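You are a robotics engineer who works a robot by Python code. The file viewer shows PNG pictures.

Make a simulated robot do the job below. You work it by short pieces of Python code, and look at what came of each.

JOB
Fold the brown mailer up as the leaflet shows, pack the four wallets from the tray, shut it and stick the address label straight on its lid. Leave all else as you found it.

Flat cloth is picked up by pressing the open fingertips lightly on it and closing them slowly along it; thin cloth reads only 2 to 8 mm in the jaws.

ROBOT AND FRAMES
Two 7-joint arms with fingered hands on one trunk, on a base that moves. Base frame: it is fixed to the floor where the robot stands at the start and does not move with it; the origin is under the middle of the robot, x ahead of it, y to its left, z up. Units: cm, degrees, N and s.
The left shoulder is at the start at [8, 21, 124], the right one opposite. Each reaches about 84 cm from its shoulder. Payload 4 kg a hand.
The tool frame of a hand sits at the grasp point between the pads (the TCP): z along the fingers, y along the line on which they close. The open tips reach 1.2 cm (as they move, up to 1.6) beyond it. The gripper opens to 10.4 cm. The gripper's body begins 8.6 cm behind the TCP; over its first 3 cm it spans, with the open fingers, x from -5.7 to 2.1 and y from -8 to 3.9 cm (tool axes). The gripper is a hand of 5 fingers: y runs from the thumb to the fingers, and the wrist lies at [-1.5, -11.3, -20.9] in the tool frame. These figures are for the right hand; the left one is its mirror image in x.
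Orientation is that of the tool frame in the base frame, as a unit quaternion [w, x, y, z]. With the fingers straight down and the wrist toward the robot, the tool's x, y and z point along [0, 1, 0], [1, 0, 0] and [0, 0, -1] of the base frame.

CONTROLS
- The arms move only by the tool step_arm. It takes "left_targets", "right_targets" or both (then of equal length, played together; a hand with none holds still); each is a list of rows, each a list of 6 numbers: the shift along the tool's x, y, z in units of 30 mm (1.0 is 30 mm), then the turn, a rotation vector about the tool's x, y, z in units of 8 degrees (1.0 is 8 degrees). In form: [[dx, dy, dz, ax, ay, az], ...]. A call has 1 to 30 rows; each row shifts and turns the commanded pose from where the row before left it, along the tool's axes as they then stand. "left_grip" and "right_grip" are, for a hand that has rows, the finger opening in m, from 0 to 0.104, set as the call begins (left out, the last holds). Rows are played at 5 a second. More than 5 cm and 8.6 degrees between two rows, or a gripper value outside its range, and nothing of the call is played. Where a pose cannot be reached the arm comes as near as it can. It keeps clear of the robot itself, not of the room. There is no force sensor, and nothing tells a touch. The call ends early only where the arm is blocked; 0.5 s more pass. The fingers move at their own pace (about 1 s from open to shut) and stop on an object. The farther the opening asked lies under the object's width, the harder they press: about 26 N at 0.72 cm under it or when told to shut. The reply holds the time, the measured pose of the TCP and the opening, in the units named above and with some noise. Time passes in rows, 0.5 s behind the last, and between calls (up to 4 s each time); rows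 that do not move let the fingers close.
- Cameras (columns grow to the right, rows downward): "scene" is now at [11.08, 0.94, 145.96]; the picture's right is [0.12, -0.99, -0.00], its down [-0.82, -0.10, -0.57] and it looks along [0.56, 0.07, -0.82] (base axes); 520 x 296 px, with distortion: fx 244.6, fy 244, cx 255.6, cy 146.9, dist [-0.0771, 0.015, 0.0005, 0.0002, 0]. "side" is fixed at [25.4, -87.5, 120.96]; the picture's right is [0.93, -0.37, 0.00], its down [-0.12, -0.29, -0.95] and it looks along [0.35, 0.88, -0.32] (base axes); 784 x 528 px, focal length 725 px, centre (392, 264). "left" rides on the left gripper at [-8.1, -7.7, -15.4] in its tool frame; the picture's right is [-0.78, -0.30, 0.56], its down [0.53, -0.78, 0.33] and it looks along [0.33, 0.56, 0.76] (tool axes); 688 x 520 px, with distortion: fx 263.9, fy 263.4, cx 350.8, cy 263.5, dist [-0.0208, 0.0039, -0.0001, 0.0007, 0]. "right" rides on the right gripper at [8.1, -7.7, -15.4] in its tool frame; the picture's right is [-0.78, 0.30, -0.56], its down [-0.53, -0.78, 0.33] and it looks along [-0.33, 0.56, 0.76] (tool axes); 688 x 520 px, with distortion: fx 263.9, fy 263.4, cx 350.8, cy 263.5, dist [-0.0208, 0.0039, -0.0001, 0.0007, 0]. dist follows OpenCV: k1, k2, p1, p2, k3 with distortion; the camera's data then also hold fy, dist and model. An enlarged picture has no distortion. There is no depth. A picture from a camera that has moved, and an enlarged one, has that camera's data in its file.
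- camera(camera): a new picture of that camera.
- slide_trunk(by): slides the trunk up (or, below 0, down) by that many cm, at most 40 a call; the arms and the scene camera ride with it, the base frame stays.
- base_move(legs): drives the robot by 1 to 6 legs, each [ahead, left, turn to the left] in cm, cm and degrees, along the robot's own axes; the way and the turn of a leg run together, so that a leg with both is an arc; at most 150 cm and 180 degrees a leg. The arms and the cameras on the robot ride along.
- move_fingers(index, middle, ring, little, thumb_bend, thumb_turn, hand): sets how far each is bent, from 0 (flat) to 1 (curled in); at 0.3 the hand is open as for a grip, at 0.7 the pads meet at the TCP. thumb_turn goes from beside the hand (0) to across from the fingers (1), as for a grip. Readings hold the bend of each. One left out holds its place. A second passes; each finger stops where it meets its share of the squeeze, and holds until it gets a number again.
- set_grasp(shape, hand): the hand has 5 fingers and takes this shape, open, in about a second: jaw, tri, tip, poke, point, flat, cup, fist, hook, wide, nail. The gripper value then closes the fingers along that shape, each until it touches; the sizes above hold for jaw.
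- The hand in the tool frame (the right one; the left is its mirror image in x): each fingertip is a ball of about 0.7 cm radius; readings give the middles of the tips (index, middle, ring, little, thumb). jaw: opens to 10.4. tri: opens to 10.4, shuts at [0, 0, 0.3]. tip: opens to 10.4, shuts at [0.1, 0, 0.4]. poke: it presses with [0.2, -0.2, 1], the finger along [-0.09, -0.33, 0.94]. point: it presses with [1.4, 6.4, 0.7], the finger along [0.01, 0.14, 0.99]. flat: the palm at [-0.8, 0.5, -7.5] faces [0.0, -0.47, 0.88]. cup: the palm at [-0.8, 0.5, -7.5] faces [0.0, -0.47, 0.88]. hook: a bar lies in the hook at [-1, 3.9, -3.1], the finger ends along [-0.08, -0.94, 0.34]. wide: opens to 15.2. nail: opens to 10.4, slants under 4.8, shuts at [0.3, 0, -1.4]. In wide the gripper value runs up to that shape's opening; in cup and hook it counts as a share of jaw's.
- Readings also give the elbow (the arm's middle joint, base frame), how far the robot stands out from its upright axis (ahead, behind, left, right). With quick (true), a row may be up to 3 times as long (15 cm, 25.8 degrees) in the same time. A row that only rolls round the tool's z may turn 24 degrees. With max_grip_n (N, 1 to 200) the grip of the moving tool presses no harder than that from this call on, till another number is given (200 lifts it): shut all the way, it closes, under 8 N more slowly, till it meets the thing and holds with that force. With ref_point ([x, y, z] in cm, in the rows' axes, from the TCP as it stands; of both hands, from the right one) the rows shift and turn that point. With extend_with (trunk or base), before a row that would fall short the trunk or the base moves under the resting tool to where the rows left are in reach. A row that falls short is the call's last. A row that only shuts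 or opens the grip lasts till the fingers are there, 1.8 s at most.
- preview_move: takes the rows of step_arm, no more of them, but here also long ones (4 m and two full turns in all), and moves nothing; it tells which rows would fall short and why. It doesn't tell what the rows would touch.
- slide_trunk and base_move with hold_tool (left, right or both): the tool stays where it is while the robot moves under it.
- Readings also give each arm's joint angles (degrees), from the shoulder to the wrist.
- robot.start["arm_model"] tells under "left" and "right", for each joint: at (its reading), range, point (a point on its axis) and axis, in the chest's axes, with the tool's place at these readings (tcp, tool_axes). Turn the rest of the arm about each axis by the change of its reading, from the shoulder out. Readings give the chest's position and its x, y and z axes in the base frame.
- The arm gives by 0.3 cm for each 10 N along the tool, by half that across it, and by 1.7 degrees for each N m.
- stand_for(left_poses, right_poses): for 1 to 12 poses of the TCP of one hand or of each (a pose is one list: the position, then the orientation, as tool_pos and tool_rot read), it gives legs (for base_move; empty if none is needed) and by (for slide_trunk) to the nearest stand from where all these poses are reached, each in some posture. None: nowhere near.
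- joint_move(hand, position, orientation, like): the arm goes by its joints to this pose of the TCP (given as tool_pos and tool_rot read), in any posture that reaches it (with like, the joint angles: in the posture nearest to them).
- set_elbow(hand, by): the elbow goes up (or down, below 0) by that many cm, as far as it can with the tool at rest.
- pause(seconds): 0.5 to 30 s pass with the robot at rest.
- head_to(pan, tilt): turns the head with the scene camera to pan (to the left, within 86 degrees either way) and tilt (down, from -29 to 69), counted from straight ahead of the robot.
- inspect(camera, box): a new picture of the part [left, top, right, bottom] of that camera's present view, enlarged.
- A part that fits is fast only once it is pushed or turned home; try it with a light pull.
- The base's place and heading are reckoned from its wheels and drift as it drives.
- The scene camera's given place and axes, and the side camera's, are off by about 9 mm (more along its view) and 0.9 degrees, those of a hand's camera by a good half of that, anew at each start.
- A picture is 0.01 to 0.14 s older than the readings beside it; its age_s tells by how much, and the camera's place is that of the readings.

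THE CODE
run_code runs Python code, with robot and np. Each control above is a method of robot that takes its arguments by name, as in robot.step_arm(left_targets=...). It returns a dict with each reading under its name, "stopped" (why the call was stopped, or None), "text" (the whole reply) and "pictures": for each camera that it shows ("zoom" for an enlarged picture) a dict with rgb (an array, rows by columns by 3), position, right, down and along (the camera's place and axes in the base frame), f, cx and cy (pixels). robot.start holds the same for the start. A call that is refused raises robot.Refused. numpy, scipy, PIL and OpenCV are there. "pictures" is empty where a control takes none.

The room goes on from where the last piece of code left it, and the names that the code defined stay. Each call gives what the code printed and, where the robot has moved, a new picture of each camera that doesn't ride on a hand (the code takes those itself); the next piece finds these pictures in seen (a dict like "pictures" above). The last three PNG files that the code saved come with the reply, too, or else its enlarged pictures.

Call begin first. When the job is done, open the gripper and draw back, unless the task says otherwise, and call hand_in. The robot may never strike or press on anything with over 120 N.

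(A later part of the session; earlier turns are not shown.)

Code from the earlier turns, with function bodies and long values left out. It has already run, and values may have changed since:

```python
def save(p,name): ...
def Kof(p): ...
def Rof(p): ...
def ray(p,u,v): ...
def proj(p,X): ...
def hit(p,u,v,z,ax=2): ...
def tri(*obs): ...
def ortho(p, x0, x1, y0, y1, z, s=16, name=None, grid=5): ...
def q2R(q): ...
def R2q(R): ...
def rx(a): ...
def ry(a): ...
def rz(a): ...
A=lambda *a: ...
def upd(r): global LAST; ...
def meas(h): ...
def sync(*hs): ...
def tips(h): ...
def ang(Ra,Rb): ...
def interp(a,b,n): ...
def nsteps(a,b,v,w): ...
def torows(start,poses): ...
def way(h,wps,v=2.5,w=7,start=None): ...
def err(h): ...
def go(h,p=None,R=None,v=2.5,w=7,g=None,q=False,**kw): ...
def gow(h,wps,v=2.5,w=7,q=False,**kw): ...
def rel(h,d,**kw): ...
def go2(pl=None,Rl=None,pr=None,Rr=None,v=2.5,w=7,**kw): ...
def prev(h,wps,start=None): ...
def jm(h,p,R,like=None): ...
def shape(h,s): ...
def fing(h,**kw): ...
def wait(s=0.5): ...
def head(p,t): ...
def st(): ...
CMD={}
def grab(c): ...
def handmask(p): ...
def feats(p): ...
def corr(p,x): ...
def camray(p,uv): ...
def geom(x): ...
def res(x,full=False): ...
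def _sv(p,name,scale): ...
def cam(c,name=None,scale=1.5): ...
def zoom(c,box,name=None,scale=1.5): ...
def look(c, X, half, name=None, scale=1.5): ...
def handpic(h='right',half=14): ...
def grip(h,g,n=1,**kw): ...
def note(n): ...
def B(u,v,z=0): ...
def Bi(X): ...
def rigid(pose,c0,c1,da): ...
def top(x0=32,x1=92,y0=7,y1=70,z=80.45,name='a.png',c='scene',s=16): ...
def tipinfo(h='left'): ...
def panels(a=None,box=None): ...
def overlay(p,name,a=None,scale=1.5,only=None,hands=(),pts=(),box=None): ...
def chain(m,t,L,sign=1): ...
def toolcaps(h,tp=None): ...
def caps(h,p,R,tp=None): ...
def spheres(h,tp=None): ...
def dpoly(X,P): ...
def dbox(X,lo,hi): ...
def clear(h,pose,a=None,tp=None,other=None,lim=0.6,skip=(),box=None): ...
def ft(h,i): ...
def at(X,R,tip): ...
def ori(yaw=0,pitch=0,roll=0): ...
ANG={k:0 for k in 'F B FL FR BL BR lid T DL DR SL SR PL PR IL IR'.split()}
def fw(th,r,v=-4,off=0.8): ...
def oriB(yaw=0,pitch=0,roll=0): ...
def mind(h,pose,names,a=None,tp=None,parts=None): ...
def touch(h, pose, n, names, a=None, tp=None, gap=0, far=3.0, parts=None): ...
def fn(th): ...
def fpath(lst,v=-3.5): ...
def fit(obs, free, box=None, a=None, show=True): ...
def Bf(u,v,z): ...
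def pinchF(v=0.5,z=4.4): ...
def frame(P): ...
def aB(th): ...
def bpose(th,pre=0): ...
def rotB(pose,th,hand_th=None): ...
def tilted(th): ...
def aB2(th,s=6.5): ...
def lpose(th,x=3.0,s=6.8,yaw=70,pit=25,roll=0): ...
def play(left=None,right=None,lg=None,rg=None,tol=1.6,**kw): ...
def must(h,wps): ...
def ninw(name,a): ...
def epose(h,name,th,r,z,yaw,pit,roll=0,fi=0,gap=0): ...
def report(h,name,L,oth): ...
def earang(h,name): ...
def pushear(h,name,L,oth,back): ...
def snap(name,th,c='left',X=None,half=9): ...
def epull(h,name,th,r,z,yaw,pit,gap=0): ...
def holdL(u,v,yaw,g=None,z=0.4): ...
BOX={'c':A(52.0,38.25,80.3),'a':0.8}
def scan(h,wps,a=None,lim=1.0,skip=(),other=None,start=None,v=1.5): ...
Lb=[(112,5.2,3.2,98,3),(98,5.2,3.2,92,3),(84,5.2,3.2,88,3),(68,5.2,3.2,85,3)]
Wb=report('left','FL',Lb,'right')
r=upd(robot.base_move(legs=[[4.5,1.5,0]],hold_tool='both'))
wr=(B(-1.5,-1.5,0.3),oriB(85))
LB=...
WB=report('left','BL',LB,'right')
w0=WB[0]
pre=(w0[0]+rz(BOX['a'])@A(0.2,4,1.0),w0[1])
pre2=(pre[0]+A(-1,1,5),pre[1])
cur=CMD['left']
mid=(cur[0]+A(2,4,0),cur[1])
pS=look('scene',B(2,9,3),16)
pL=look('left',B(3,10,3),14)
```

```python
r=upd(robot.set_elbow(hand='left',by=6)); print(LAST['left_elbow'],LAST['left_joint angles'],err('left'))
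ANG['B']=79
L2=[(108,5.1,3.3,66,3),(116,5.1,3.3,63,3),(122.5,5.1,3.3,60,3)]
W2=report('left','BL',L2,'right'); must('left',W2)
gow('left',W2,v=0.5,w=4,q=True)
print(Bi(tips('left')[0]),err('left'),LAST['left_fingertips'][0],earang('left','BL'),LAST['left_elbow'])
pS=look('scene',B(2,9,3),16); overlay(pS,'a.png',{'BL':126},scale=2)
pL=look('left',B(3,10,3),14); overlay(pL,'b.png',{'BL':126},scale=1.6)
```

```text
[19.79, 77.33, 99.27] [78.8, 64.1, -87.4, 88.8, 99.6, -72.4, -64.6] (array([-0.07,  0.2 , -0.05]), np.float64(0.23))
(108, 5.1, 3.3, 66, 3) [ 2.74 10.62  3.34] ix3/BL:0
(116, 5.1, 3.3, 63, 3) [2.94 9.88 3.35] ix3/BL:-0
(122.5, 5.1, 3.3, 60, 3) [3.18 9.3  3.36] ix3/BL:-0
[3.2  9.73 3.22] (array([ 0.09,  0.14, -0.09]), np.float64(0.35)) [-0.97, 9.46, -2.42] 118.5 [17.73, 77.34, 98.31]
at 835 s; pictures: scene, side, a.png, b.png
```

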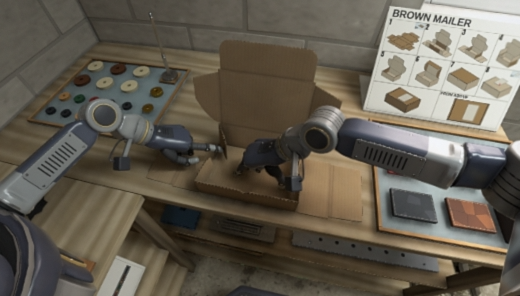

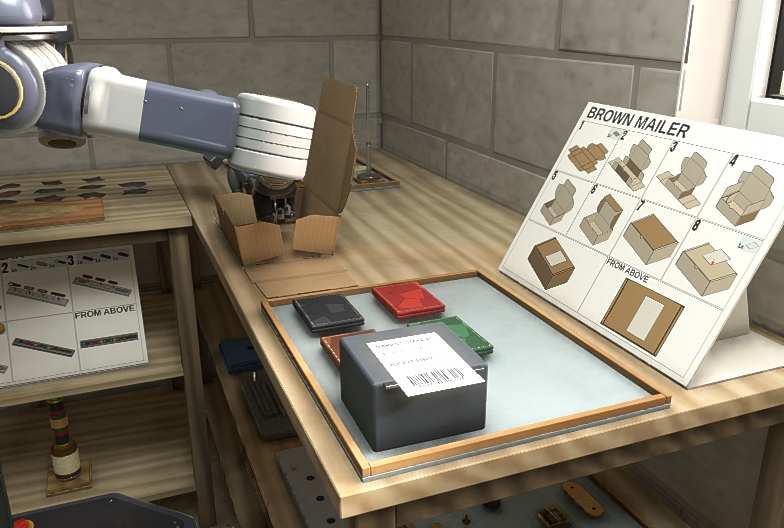

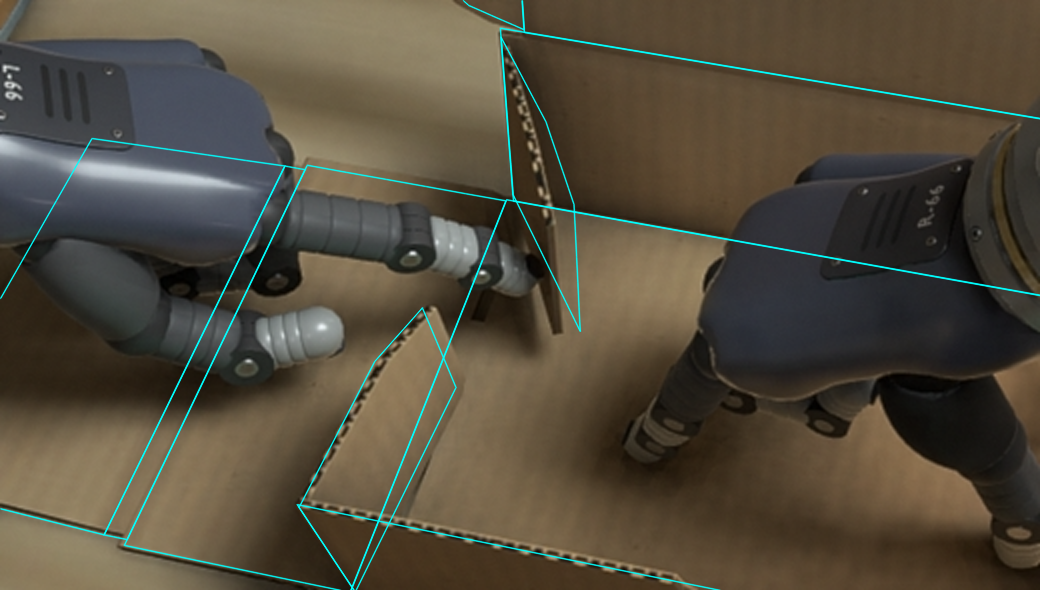

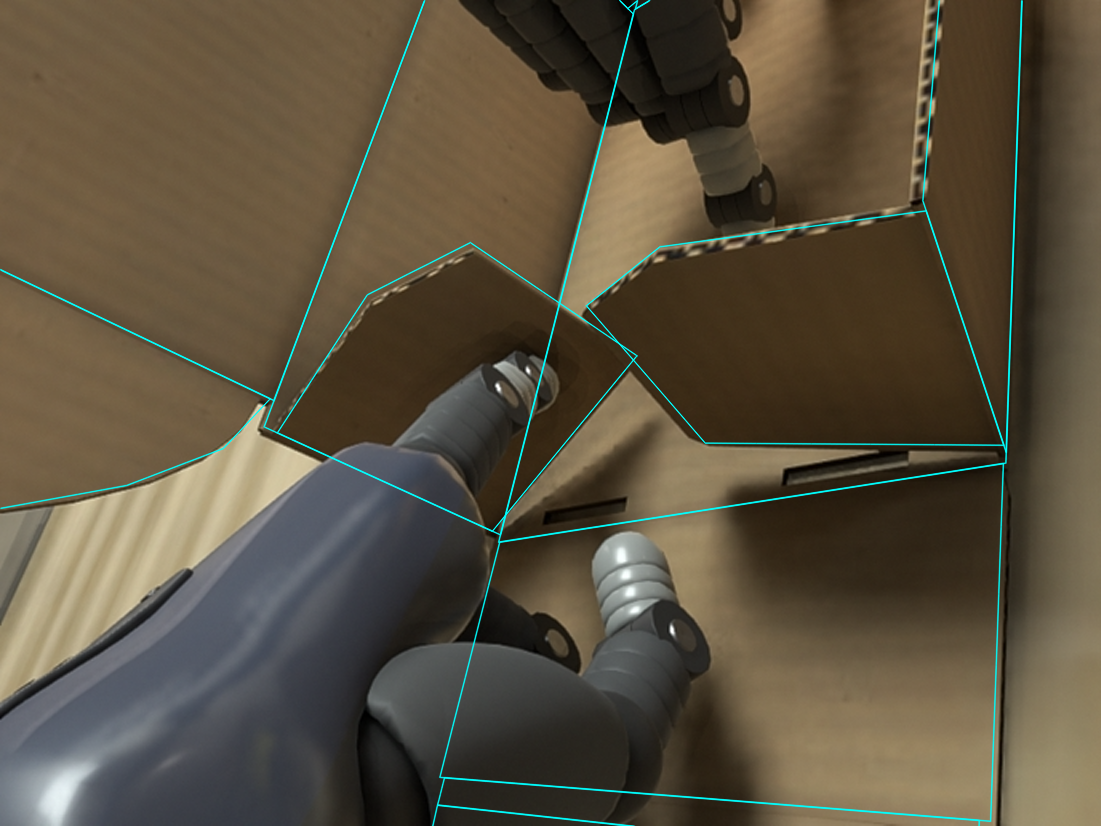

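```python
W2=report('left','BL',[(127.5,5.1,3.3,59,3)],'right')
gow('left',W2,v=0.3,w=4,q=True); print(earang('left','BL'))
pS=look('scene',B(2,9,3),16); overlay(pS,'a.png',{'BL':125},scale=2)
Lb=[(116,5.1,3.3,62,3),(102,5.1,3.3,66,3),(88,5.1,3.3,72,3),(72,5.1,3.3,76,3)]
Wb=report('left','BL',Lb,'right')
gow('left',Wb,v=0.8,w=4,q=True)
rel('left',[0,2,1.5],v=1,q=True); rel('left',[-1,2,6],q=True)
ANG['BL']=94; ANG['FL']=99
pS=look('scene',B(0,9,3),16); overlay(pS,'b.png',scale=2)
pL=look('left',B(0,10,3),16); overlay(pL,'c.png',scale=1.6)
```

```text
(127.5, 5.1, 3.3, 59, 3) [3.41 8.88 3.36] ix3/BL:-0
126.5
(116, 5.1, 3.3, 62, 3) [2.94 9.88 3.35] ix3/BL:-0
(102, 5.1, 3.3, 66, 3) [ 2.66 11.2   3.33] ix3/BL:0
(88, 5.1, 3.3, 72, 3) [ 2.73 12.54  3.29] ix3/BL:0
(72, 5.1, 3.3, 76, 3) [ 3.22 14.    3.25] ix3/BL:0 ix2/BL:0.8
at 846 s; pictures: scene, side, a.png, b.png, c.png
```

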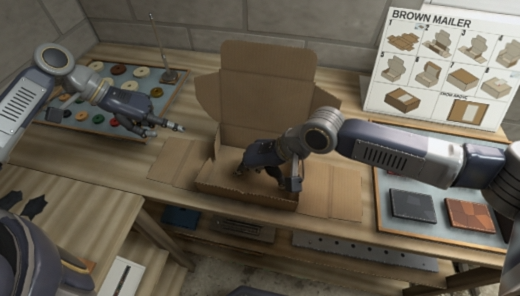

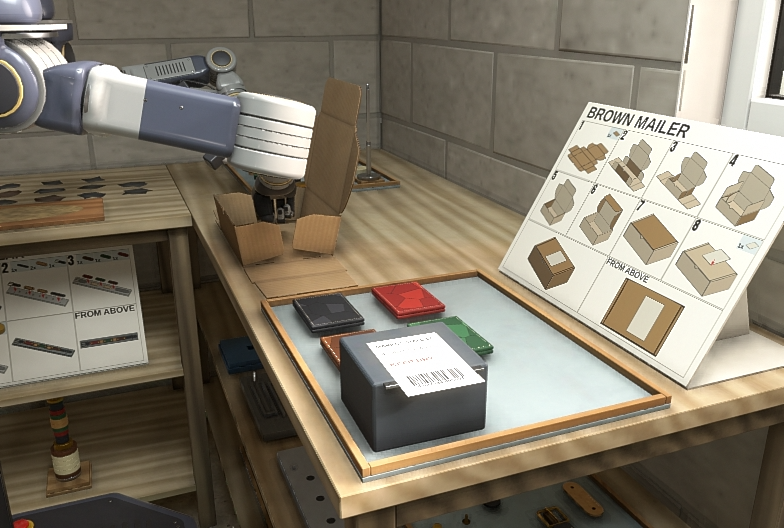

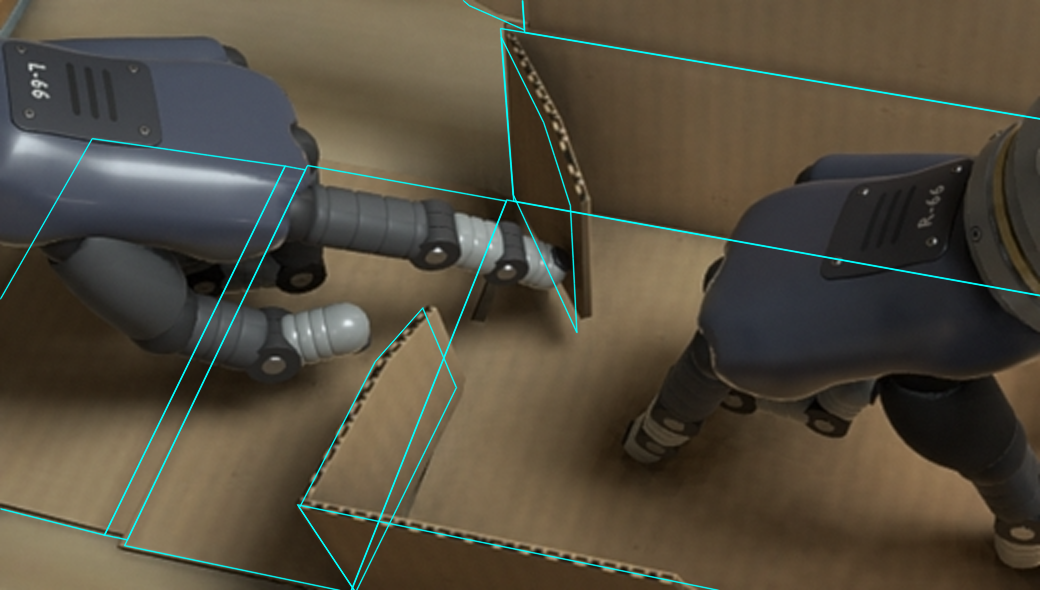

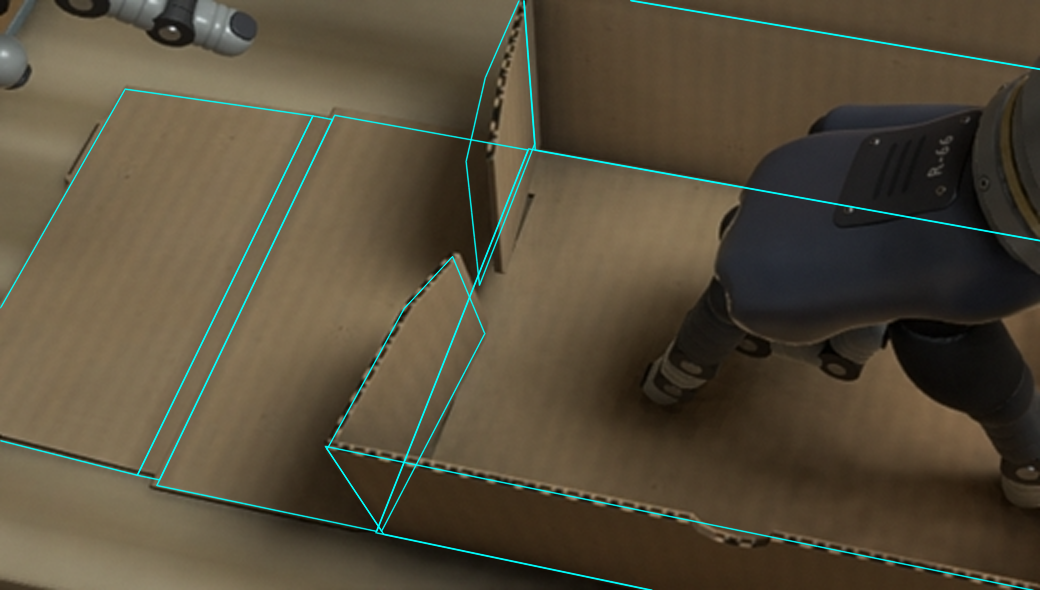

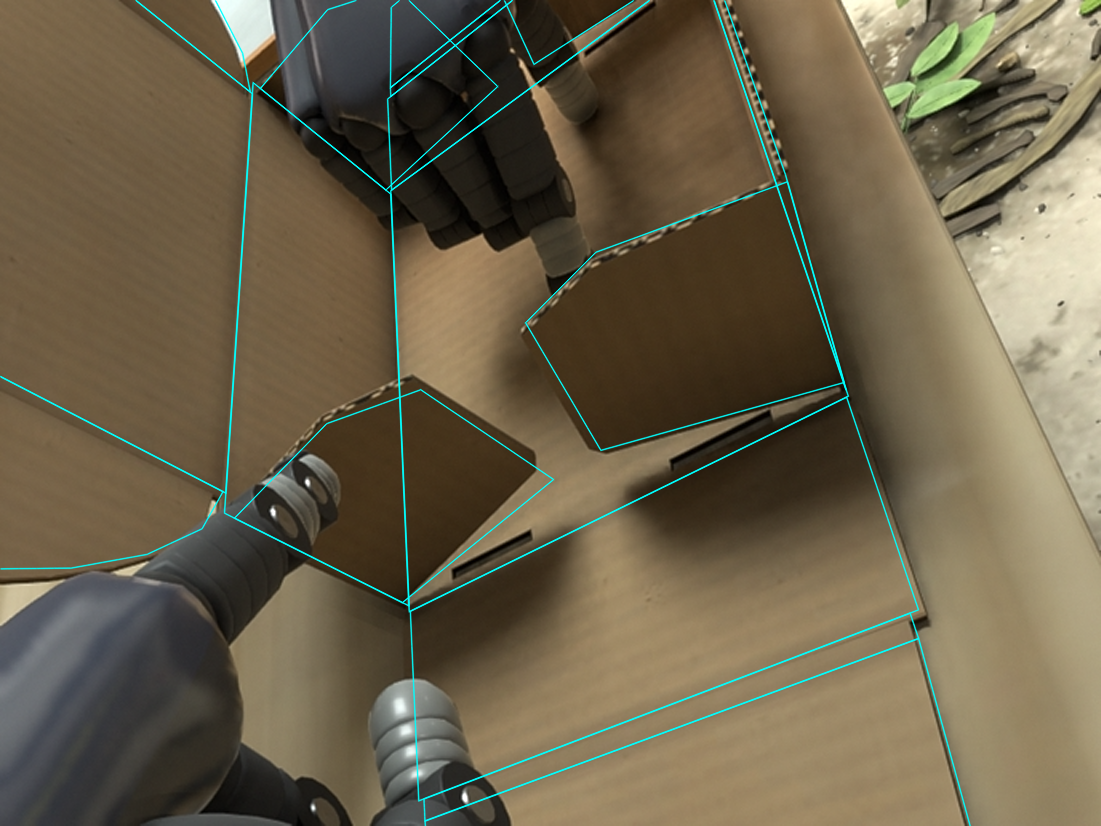

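```python
ANG.update(BL=100,FL=99,B=78,F=82.5)
def wpose(h,name,th,v,z,yaw,pit,gap=0):
    a={name:th}; s=1 if name=='B' else -1
    u=s*(7.65+z/np.tan(np.radians(th))); sg=1 if h=='right' else -1
    return touch(h,at(B(u,v,z),oriB(sg*yaw,pit,0),ft(h,0)),-ninw(name,a),[name],a,far=2.0,gap=gap,parts=['ix'])
def rep2(h,name,L,oth,f=None):
    W=[]
    for q in L:
        w=(f or wpose)(h,name,*q); W.append(w); print(q,Bi(w[0]+w[1]@ft(h,0)),clear(h,w,{name:q[0]},other=CMD[oth],lim=1.0))
    return W
WBw=rep2('left','B',[(76,10.2,4.6,98,10,0.5),(78,10.2,4.6,98,10),(84,10.2,4.6,98,10),(89,10.2,4.6,98,10)],'right')
pre=(WBw[0][0]+rz(BOX['a'])@A(0.5,9,0.3),WBw[0][1]); pre2=(pre[0]+A(-3,0,4),pre[1])
print(Bi(CMD['left'][0]),Bi(tips('left')[0]))
scan('left',[pre2,pre,WBw[0]],other=CMD['right'])
print(prev('left',[pre2,pre]+WBw)[:400])
```

```text
(76, 10.2, 4.6, 98, 10, 0.5) [10.3  10.2   4.22] ix2/B:0.5 ix2/BL:0.5 ix3/B:0.6 ix3/BL:0.6 ix1/DL:0.8 ix2/DL:0.9
(78, 10.2, 4.6, 98, 10) [ 9.61 10.2   4.39] ix2/B:0 ix2/BL:0 ix3/B:0.1 ix3/BL:0.1 ix1/DL:0.5 ix2/DL:0.6 ix2/lid:0.9
(84, 10.2, 4.6, 98, 10) [ 9.   10.2   4.51] ix2/B:0 ix2/BL:0 ix3/B:0.1 ix3/BL:0.1 ix1/DL:0.7 ix2/DL:0.7 ix2/lid:1
(89, 10.2, 4.6, 98, 10) [ 8.53 10.2   4.59] ix2/B:0 ix2/BL:0 ix3/B:-0 ix3/BL:0.2 ix1/DL:0.8 ix2/DL:0.8
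[ 0.77 27.33  7.94] [ 1.91 17.97 10.98]
  near ([12.8, 20.3, 0.1], 'ix3/B:1 ix3/BL:1')
  near ([12.7, 19.0, 0.0], 'ix2/B:0.7 ix2/BL:0.7 ix3/B:0.8 ix3/BL:0.8')
left hand would fall short: row 2 (row 2: joint 4 at its end (1 is at the shoulder); short by 2.6 cm and 0.0 degrees; another posture of the arm reaches the last pose; with extend_with the robot looks for a place from which the rows are in reach)
left fingertips at the last pose, as now bent (base frame): [[60.6, 48.3, 85.1], [64.3, 58.9, 86.3], [65.9, 59.0, 86.7], [67.1, 58.9, 87.1], [61.0, 55.1,
at 848 s; pictures: scene, side
```

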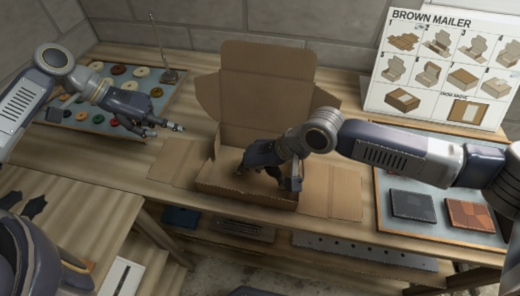

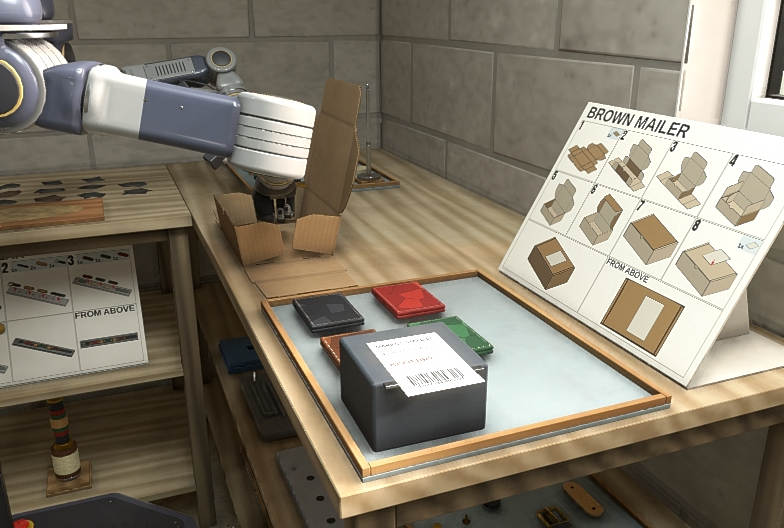

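```python
WBw=rep2('left','B',[(76,10.2,4.2,94,12,0.5),(78,10.2,4.2,96,12),(84,10.2,4.2,96,12),(89,10.2,4.2,96,12)],'right')
Rp=oriB(-86,12); pre=at(B(10.2,17.5,4.3),Rp,ft('left',0)); pre2=at(B(5,19.5,7.5),oriB(-82,8),ft('left',0)); pre3=at(B(10.2,13,4.1),oriB(-90,12),ft('left',0))
scan('left',[pre2,pre,pre3,WBw[0]],other=CMD['right'])
must('left',[pre2,pre,pre3]+WBw)
print(clear('right',CMD['right'],{'B':91},lim=2,skip=['base']))
gow('left',[pre2,pre,pre3,WBw[0]],v=1.5,q=True); print(Bi(tips('left')[0]))
gow('left',WBw[1:],v=0.3,q=True); print(Bi(tips('left')[0]),LAST['left_fingertips'][0])
p=look('side',B(4,-5,12),24); overlay(p,'a.png',{'B':88},scale=1.3)
```

```text
(76, 10.2, 4.2, 94, 12, 0.5) [10.28 10.2   3.81] ix2/B:0.5 ix2/BL:0.5 ix3/B:0.6 ix3/BL:0.6
(78, 10.2, 4.2, 96, 12) [ 9.56 10.2   3.98] ix2/B:0 ix2/BL:0 ix3/B:0.1 ix3/BL:0.1 ix1/DL:0.9 ix2/DL:1
(84, 10.2, 4.2, 96, 12) [ 8.99 10.2   4.11] ix2/B:0 ix2/BL:0 ix3/B:0.1 ix3/BL:0.1
(89, 10.2, 4.2, 96, 12) [ 8.52 10.2   4.19] ix2/B:0 ix2/BL:0 ix3/B:0 ix3/BL:0.1
  near ([11.6, 21.0, -0.5], 'ix3/B:1 ix3/BL:1')
  near ([11.8, 20.0, -0.6], 'ix2/B:0.9 ix2/BL:0.9 ix3/B:0.9 ix3/BL:0.9')
  near ([12.1, 19.0, -0.7], 'ix2/B:0.7 ix2/BL:0.7 ix3/B:0.8 ix3/BL:0.8')
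ix3/table:-0.5
[10.33 10.38  3.81]
[ 8.55 10.33  3.88] [-1.09, 9.63, -2.25]
at 857 s; pictures: scene, side, a.png
```

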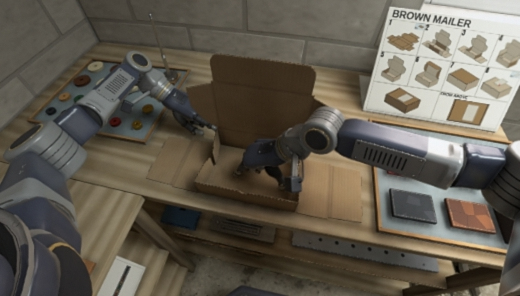

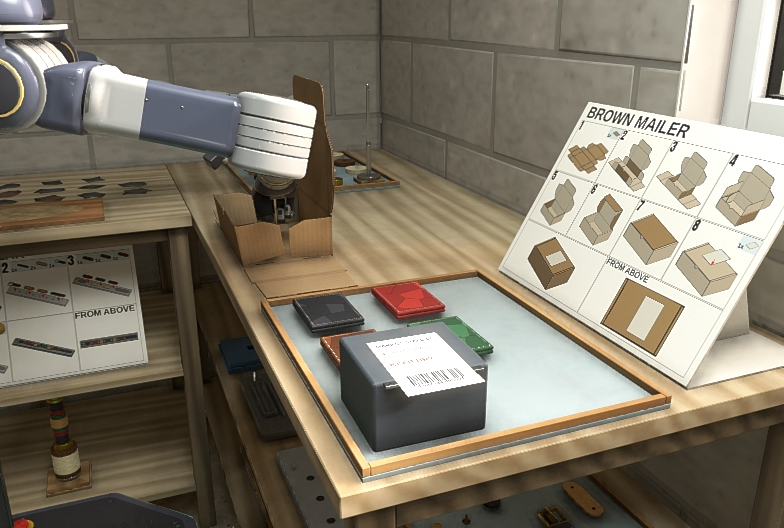

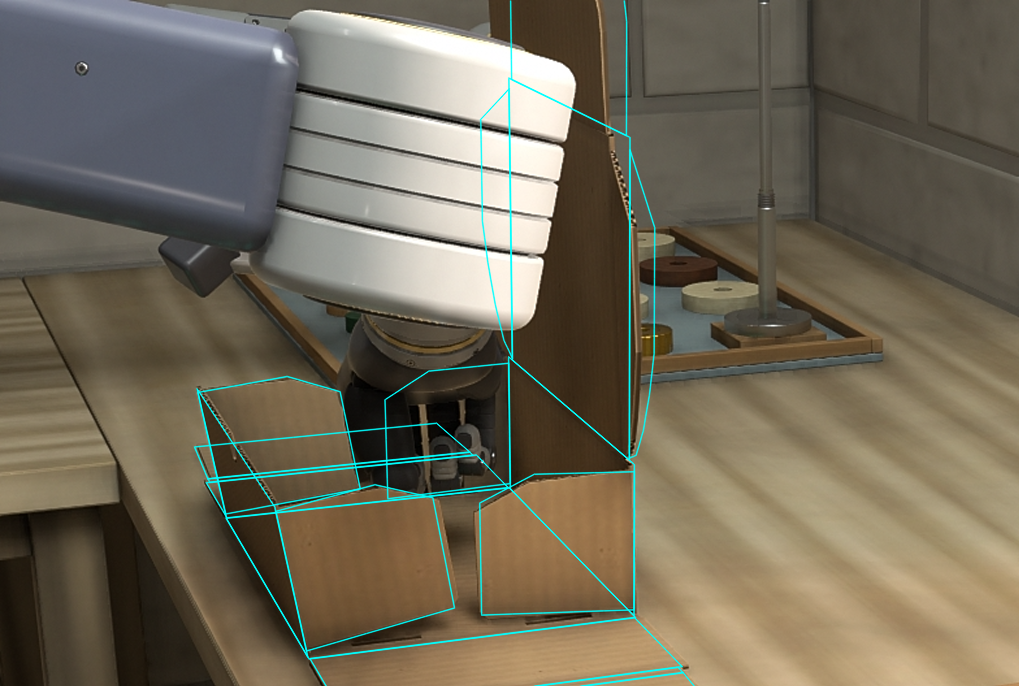

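```python
ANG.update(B=89,lid=2.5)
gow('left',[WBw[1],pre3,pre,pre2],v=1.5,q=True)
p=look('side',B(4,-5,12),24); overlay(p,'a.png',scale=1.3)
pn=panels(); print(np.round([Bi(x) for x in pn['DL']],1).tolist())
def lidpush(h,aa,s,v,yaw,pit,gap=0):
    pn=panels(aa); P=pn['lid']; Q=np.array([Bi(x) for x in P]); lo=Q[np.argsort(Q[:,2])[:2]].mean(0); hi=Q[np.argsort(Q[:,2])[2:]].mean(0)
    d=(hi-lo)/np.linalg.norm(hi-lo); X=lo+d*s; X[1]=v; sg=1 if h=='right' else -1
    n=rz(BOX['a'])@A(-d[2],0,d[0])
    return touch(h,at(B(*X),oriB(sg*yaw,pit),ft(h,0)),n,['lid','DL','DR'],aa,far=2.0,gap=gap,parts=['ix'])
LL=[({'B':89,'lid':2.5},1.0),({'B':89,'lid':2.5},0),({'B':80,'lid':2},0),({'B':76,'lid':-4},0),({'B':74,'lid':-10,'DL':-2},0)]
WL=[]
for aa,g in LL:
    w=lidpush('left',aa,11,13.5,45,15,g); WL.append(w); print(aa,Bi(w[0]+w[1]@ft('left',0)),clear('left',w,aa,other=CMD['right'],lim=1.5))
pre=at(B(3,19,17),oriB(-55,15),ft('left',0))
scan('left',[pre,WL[0]],other=CMD['right']); print(prev('left',[pre]+WL)[:300])
```

```text
[[7.8, 10.8, 7.5], [7.8, 12.6, 8.1], [7.7, 14.4, 9.7], [7.7, 15.8, 11.7], [7.6, 17.0, 13.8], [7.5, 17.0, 19.3], [7.4, 10.7, 21.7]]
{'B': 89, 'lid': 2.5} [ 5.69 13.5  18.38] ix3/DL:1
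{'B': 89, 'lid': 2.5} [ 6.69 13.5  18.4 ] ix3/DL:-0 ix2/DL:0.8
{'B': 80, 'lid': 2} [ 9.67 13.5  18.32] ix3/DL:0 ix2/DL:1.1
{'B': 76, 'lid': -4} [12.07 13.5  17.92] ix3/DL:-0 ix2/DL:1.2
{'B': 74, 'lid': -10, 'DL': -2} [13.86 13.5  17.34] ix3/DL:0 ix2/DL:1.4
  near ([0.6, 20.5, 13.5], 'ix3/DL:1')
every row is in reach
left fingertips at the last pose, as now bent (base frame): [[66.1, 51.8, 97.7], [60.1, 61.0, 98.2], [60.8, 62.4, 98.6], [61.6, 63.3, 99.0], [61.2, 55.9, 96.1]]
at 864 s; pictures: scene, side, a.png
```

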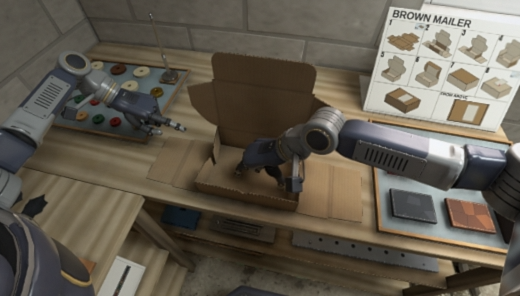

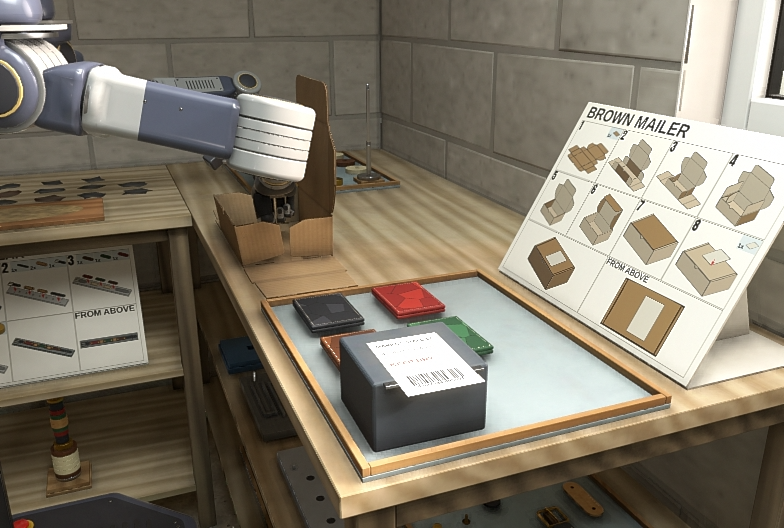

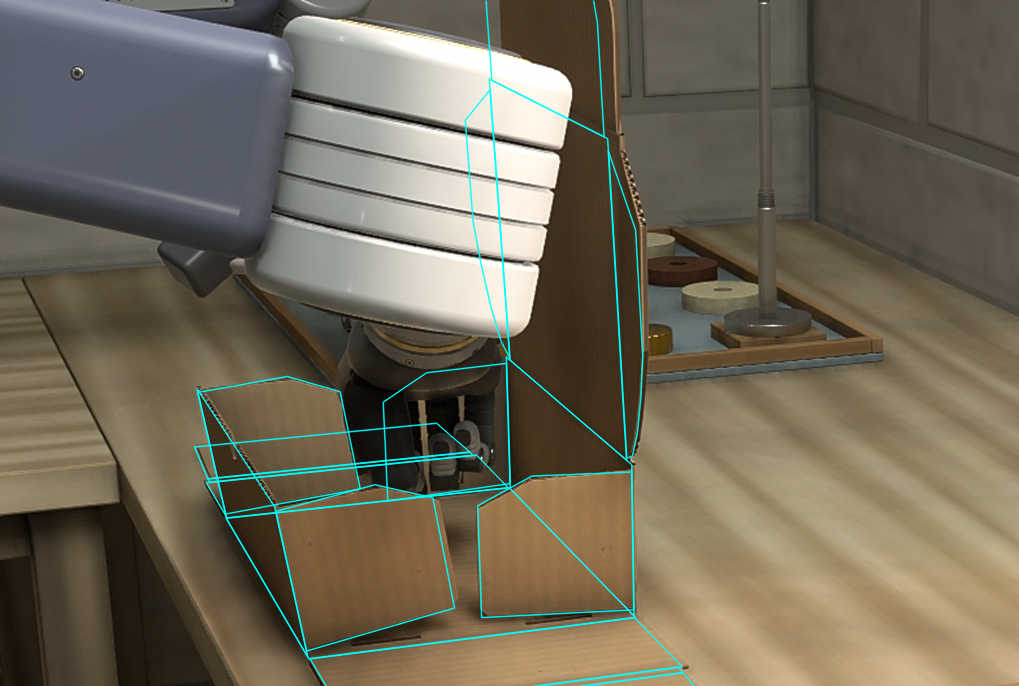

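```python
ANG.update(B=88.3,lid=1)
gow('left',[pre,WL[0]],q=True); gow('left',WL[1:],v=0.7,q=True)
p=look('side',B(4,-5,12),24); overlay(p,'a.png',LL[-1][0],scale=1.3)
gow('left',[WL[2],WL[1],WL[0],pre],v=1.0,q=True)
pD=look('side',B(4,-5,14),26); overlay(pD,'b.png',{'B':78,'lid':-6},scale=1.3)
pL=look('left',B(8,10,12),18); overlay(pL,'c.png',{'B':78,'lid':-6},scale=1.3)
```

```text
at 877 s; pictures: scene, side, a.png, b.png, c.png
```

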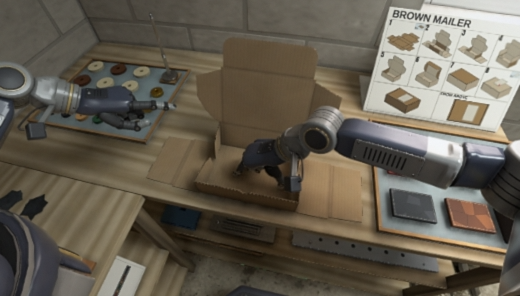

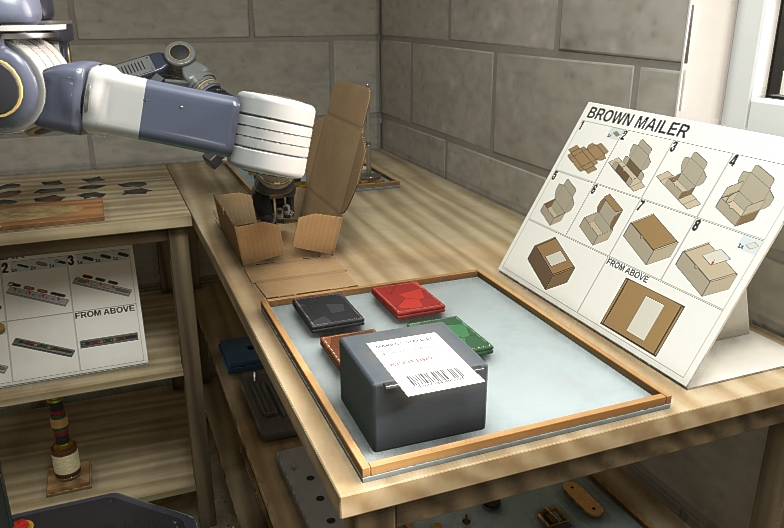

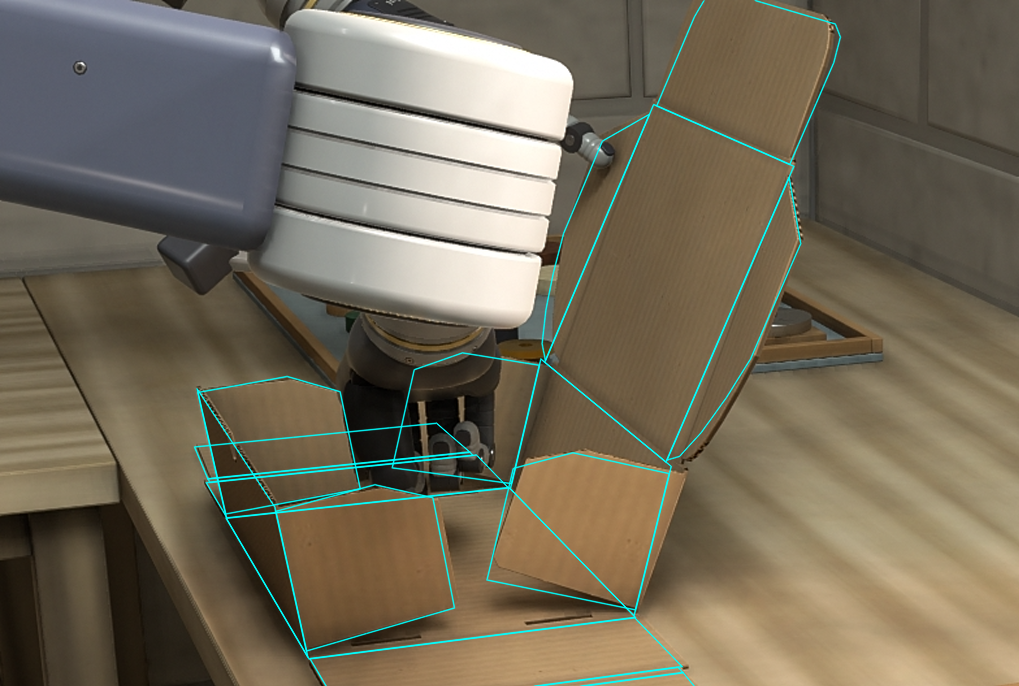

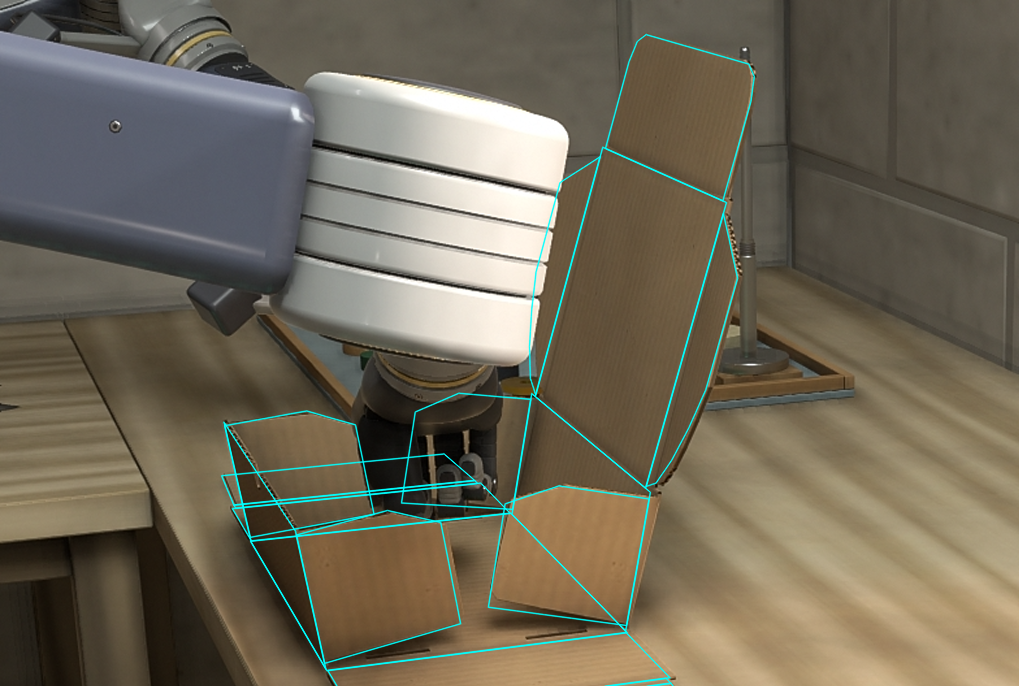

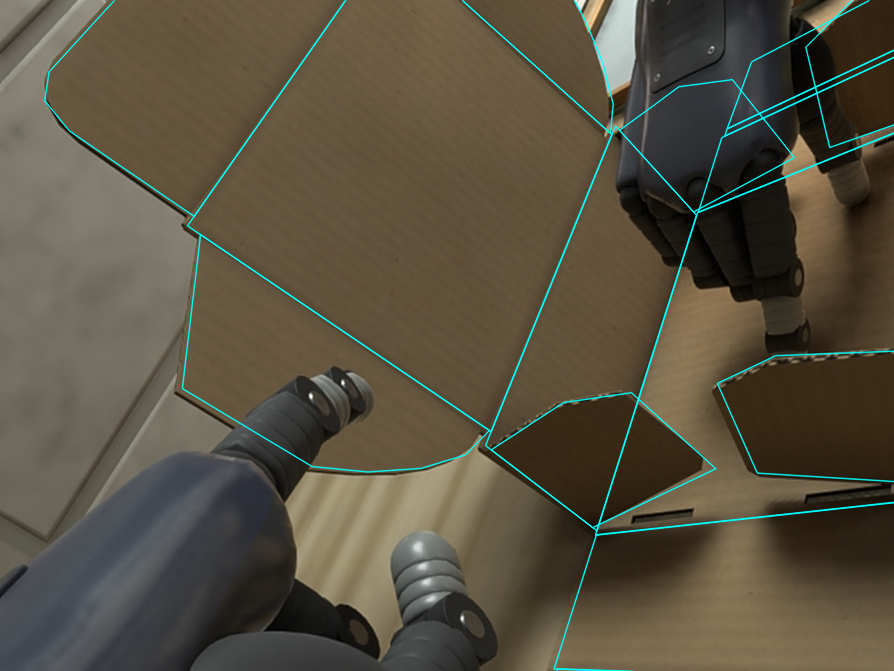

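```python
ANG.update(B=75,lid=-3)
WBw=rep2('left','B',[(73,10.2,4.2,93,12,0.3),(76,10.2,4.2,95,12),(84,10.2,4.2,96,12),(89.5,10.2,4.2,96,12)],'right')
Rp=oriB(-85,12); pre=at(B(10.5,17.5,4.2),Rp,ft('left',0)); pre2=at(B(5,20.5,7.5),oriB(-82,8),ft('left',0)); pre3=at(B(10.5,13,3.9),oriB(-89,12),ft('left',0))
scan('left',[pre2,pre,pre3,WBw[0]],other=CMD['right'])
must('left',[pre2,pre,pre3]+WBw)
gow('left',[pre2],q=True); gow('left',[pre,pre3,WBw[0]],v=1.5,q=True); print(Bi(tips('left')[0]))
gow('left',WBw[1:],v=0.3,q=True); print(Bi(tips('left')[0]),LAST['left_fingertips'][0])
ANG.update(B=89)
gow('left',[WBw[1],pre3,pre,pre2],v=1.5,q=True)
p=look('side',B(4,-5,12),24); overlay(p,'a.png',scale=1.3)
WFw=rep2('left','F',[(80,9.5,5.8,62,5,0.6),(82.5,9.5,5.8,62,5),(86,9.5,5.8,62,5),(90.5,9.5,5.8,62,5)],'right')
pf=at(B(-10.5,15,7),oriB(-65,5),ft('left',0)); pf2=at(B(-6,20,8),oriB(-72,5),ft('left',0))
scan('left',[pf2,pf,WFw[0]],other=CMD['right']); print(prev('left',[pf2,pf]+WFw)[:300]); print(LAST['left_elbow'])
```

```text
(73, 10.2, 4.2, 93, 12, 0.3) [10.41 10.2   3.75] ix2/B:0.3 ix2/BL:0.3 ix3/B:0.4 ix3/BL:0.4 ix1/DL:0.7 ix2/DL:0.8
(76, 10.2, 4.2, 95, 12) [ 9.79 10.2   3.93] ix2/B:0 ix2/BL:0 ix3/B:0.1 ix3/BL:0.1 ix1/DL:0.6 ix2/DL:0.7
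(84, 10.2, 4.2, 96, 12) [ 9.  10.2  4.1] ix2/B:0 ix2/BL:0 ix3/B:0.1 ix3/BL:0.1 ix1/DL:0.8 ix2/DL:0.8
(89.5, 10.2, 4.2, 96, 12) [ 8.49 10.2   4.19] ix2/B:0 ix2/BL:0 ix3/B:-0 ix3/BL:0.2 ix1/DL:0.9 ix2/DL:0.9
  near ([11.9, 20.4, -0.6], 'ix3/B:0.9 ix3/BL:0.9')
  near ([12.2, 18.9, -0.7], 'ix2/B:0.5 ix2/BL:0.5 ix3/B:0.6 ix3/BL:0.6 ix1/DL:0.8 ix2/DL:0.9')
[10.43 10.3   3.79]
[ 8.59 10.24  4.07] [-1.1, 9.57, -2.4]
(80, 9.5, 5.8, 62, 5, 0.6) [-10.04   9.5    5.56] ix3/F:0.6 ix2/F:0.8
(82.5, 9.5, 5.8, 62, 5) [-9.2  9.5  5.7] ix3/F:-0 ix2/F:0.2 ix2/FL:0.7 ix3/FL:0.8
(86, 9.5, 5.8, 62, 5) [-8.85  9.5   5.74] ix3/F:0 ix2/F:0.3 ix2/FL:0.7 ix3/FL:0.8
(90.5, 9.5, 5.8, 62, 5) [-8.4   9.5   5.81] ix3/F:0 ix2/F:0.4 ix2/FL:0.8 ix3/FL:0.9
  near ([-13.3, 19.7, 2.6], 'ix3/F:0.9')
  near ([-13.3, 18.3, 2.2], 'ix3/F:0.9')
every row is in reach
left fingertips at the last pose, as now bent (base frame): [[43.7, 47.8, 86.1], [40.8, 58.2, 88.5], [41.9, 59.2, 88.9], [43.0, 59.8, 89.3], [40.1, 53.4, 85.7]]
[26.95, 77.17, 102.74]
at 892 s; pictures: scene, side, a.png
```

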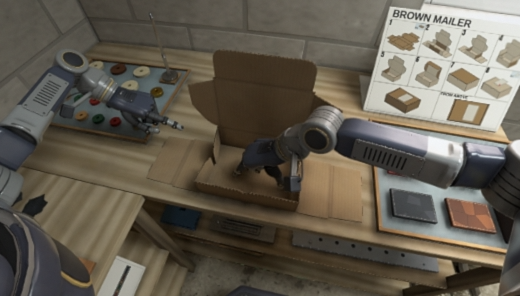

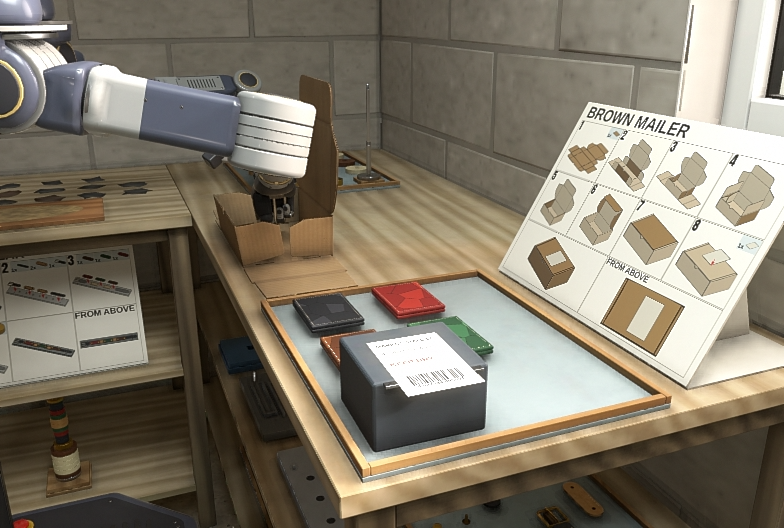

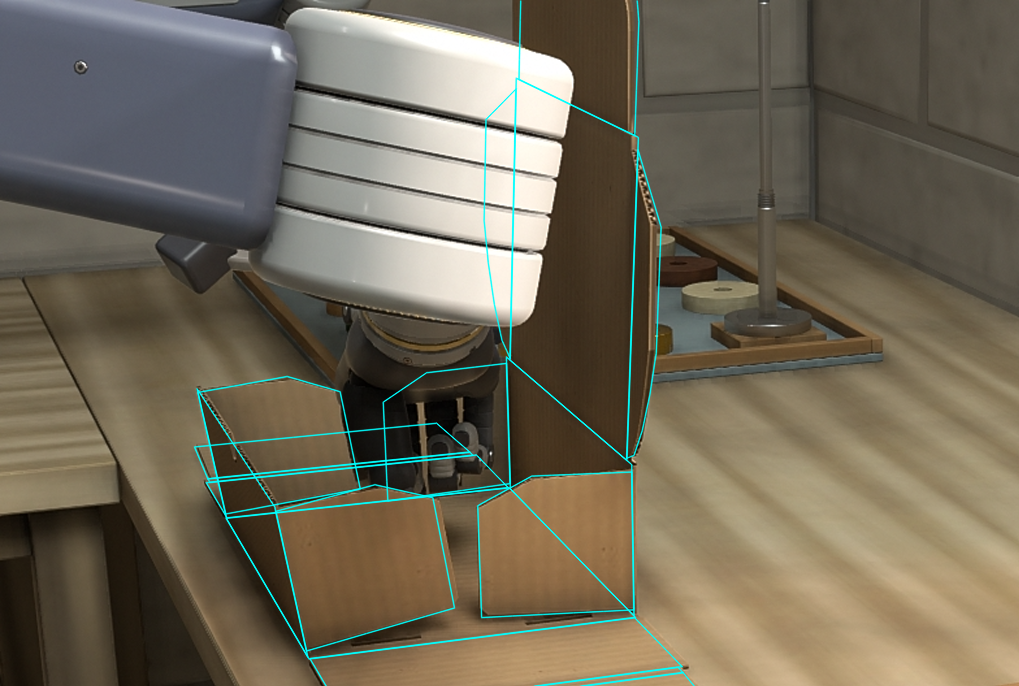

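```python
ANG.update(B=88.3,lid=-1.5)
gow('left',[pf2,pf,WFw[0]],v=2,q=True); print(Bi(tips('left')[0]),LAST['left_elbow'])
gow('left',WFw[1:],v=0.3,q=True); print(Bi(tips('left')[0]),LAST['left_fingertips'][0])
ANG.update(F=90)
p=look('side',B(0,-5,5),18); overlay(p,'a.png',scale=1.3)
gow('left',[WFw[0],pf,pf2],v=1.5,q=True)
pD=look('side',B(0,-5,5),18); overlay(pD,'b.png',scale=1.3)
pS=look('scene',B(0,2,3),26); overlay(pS,'c.png',scale=2.4)
```

```text
[-10.14   9.49   5.53] [11.65, 59.82, 84.04]
[-8.45  9.47  5.78] [-1.2, 9.55, -2.5]
at 904 s; pictures: scene, side, a.png, b.png, c.png
```

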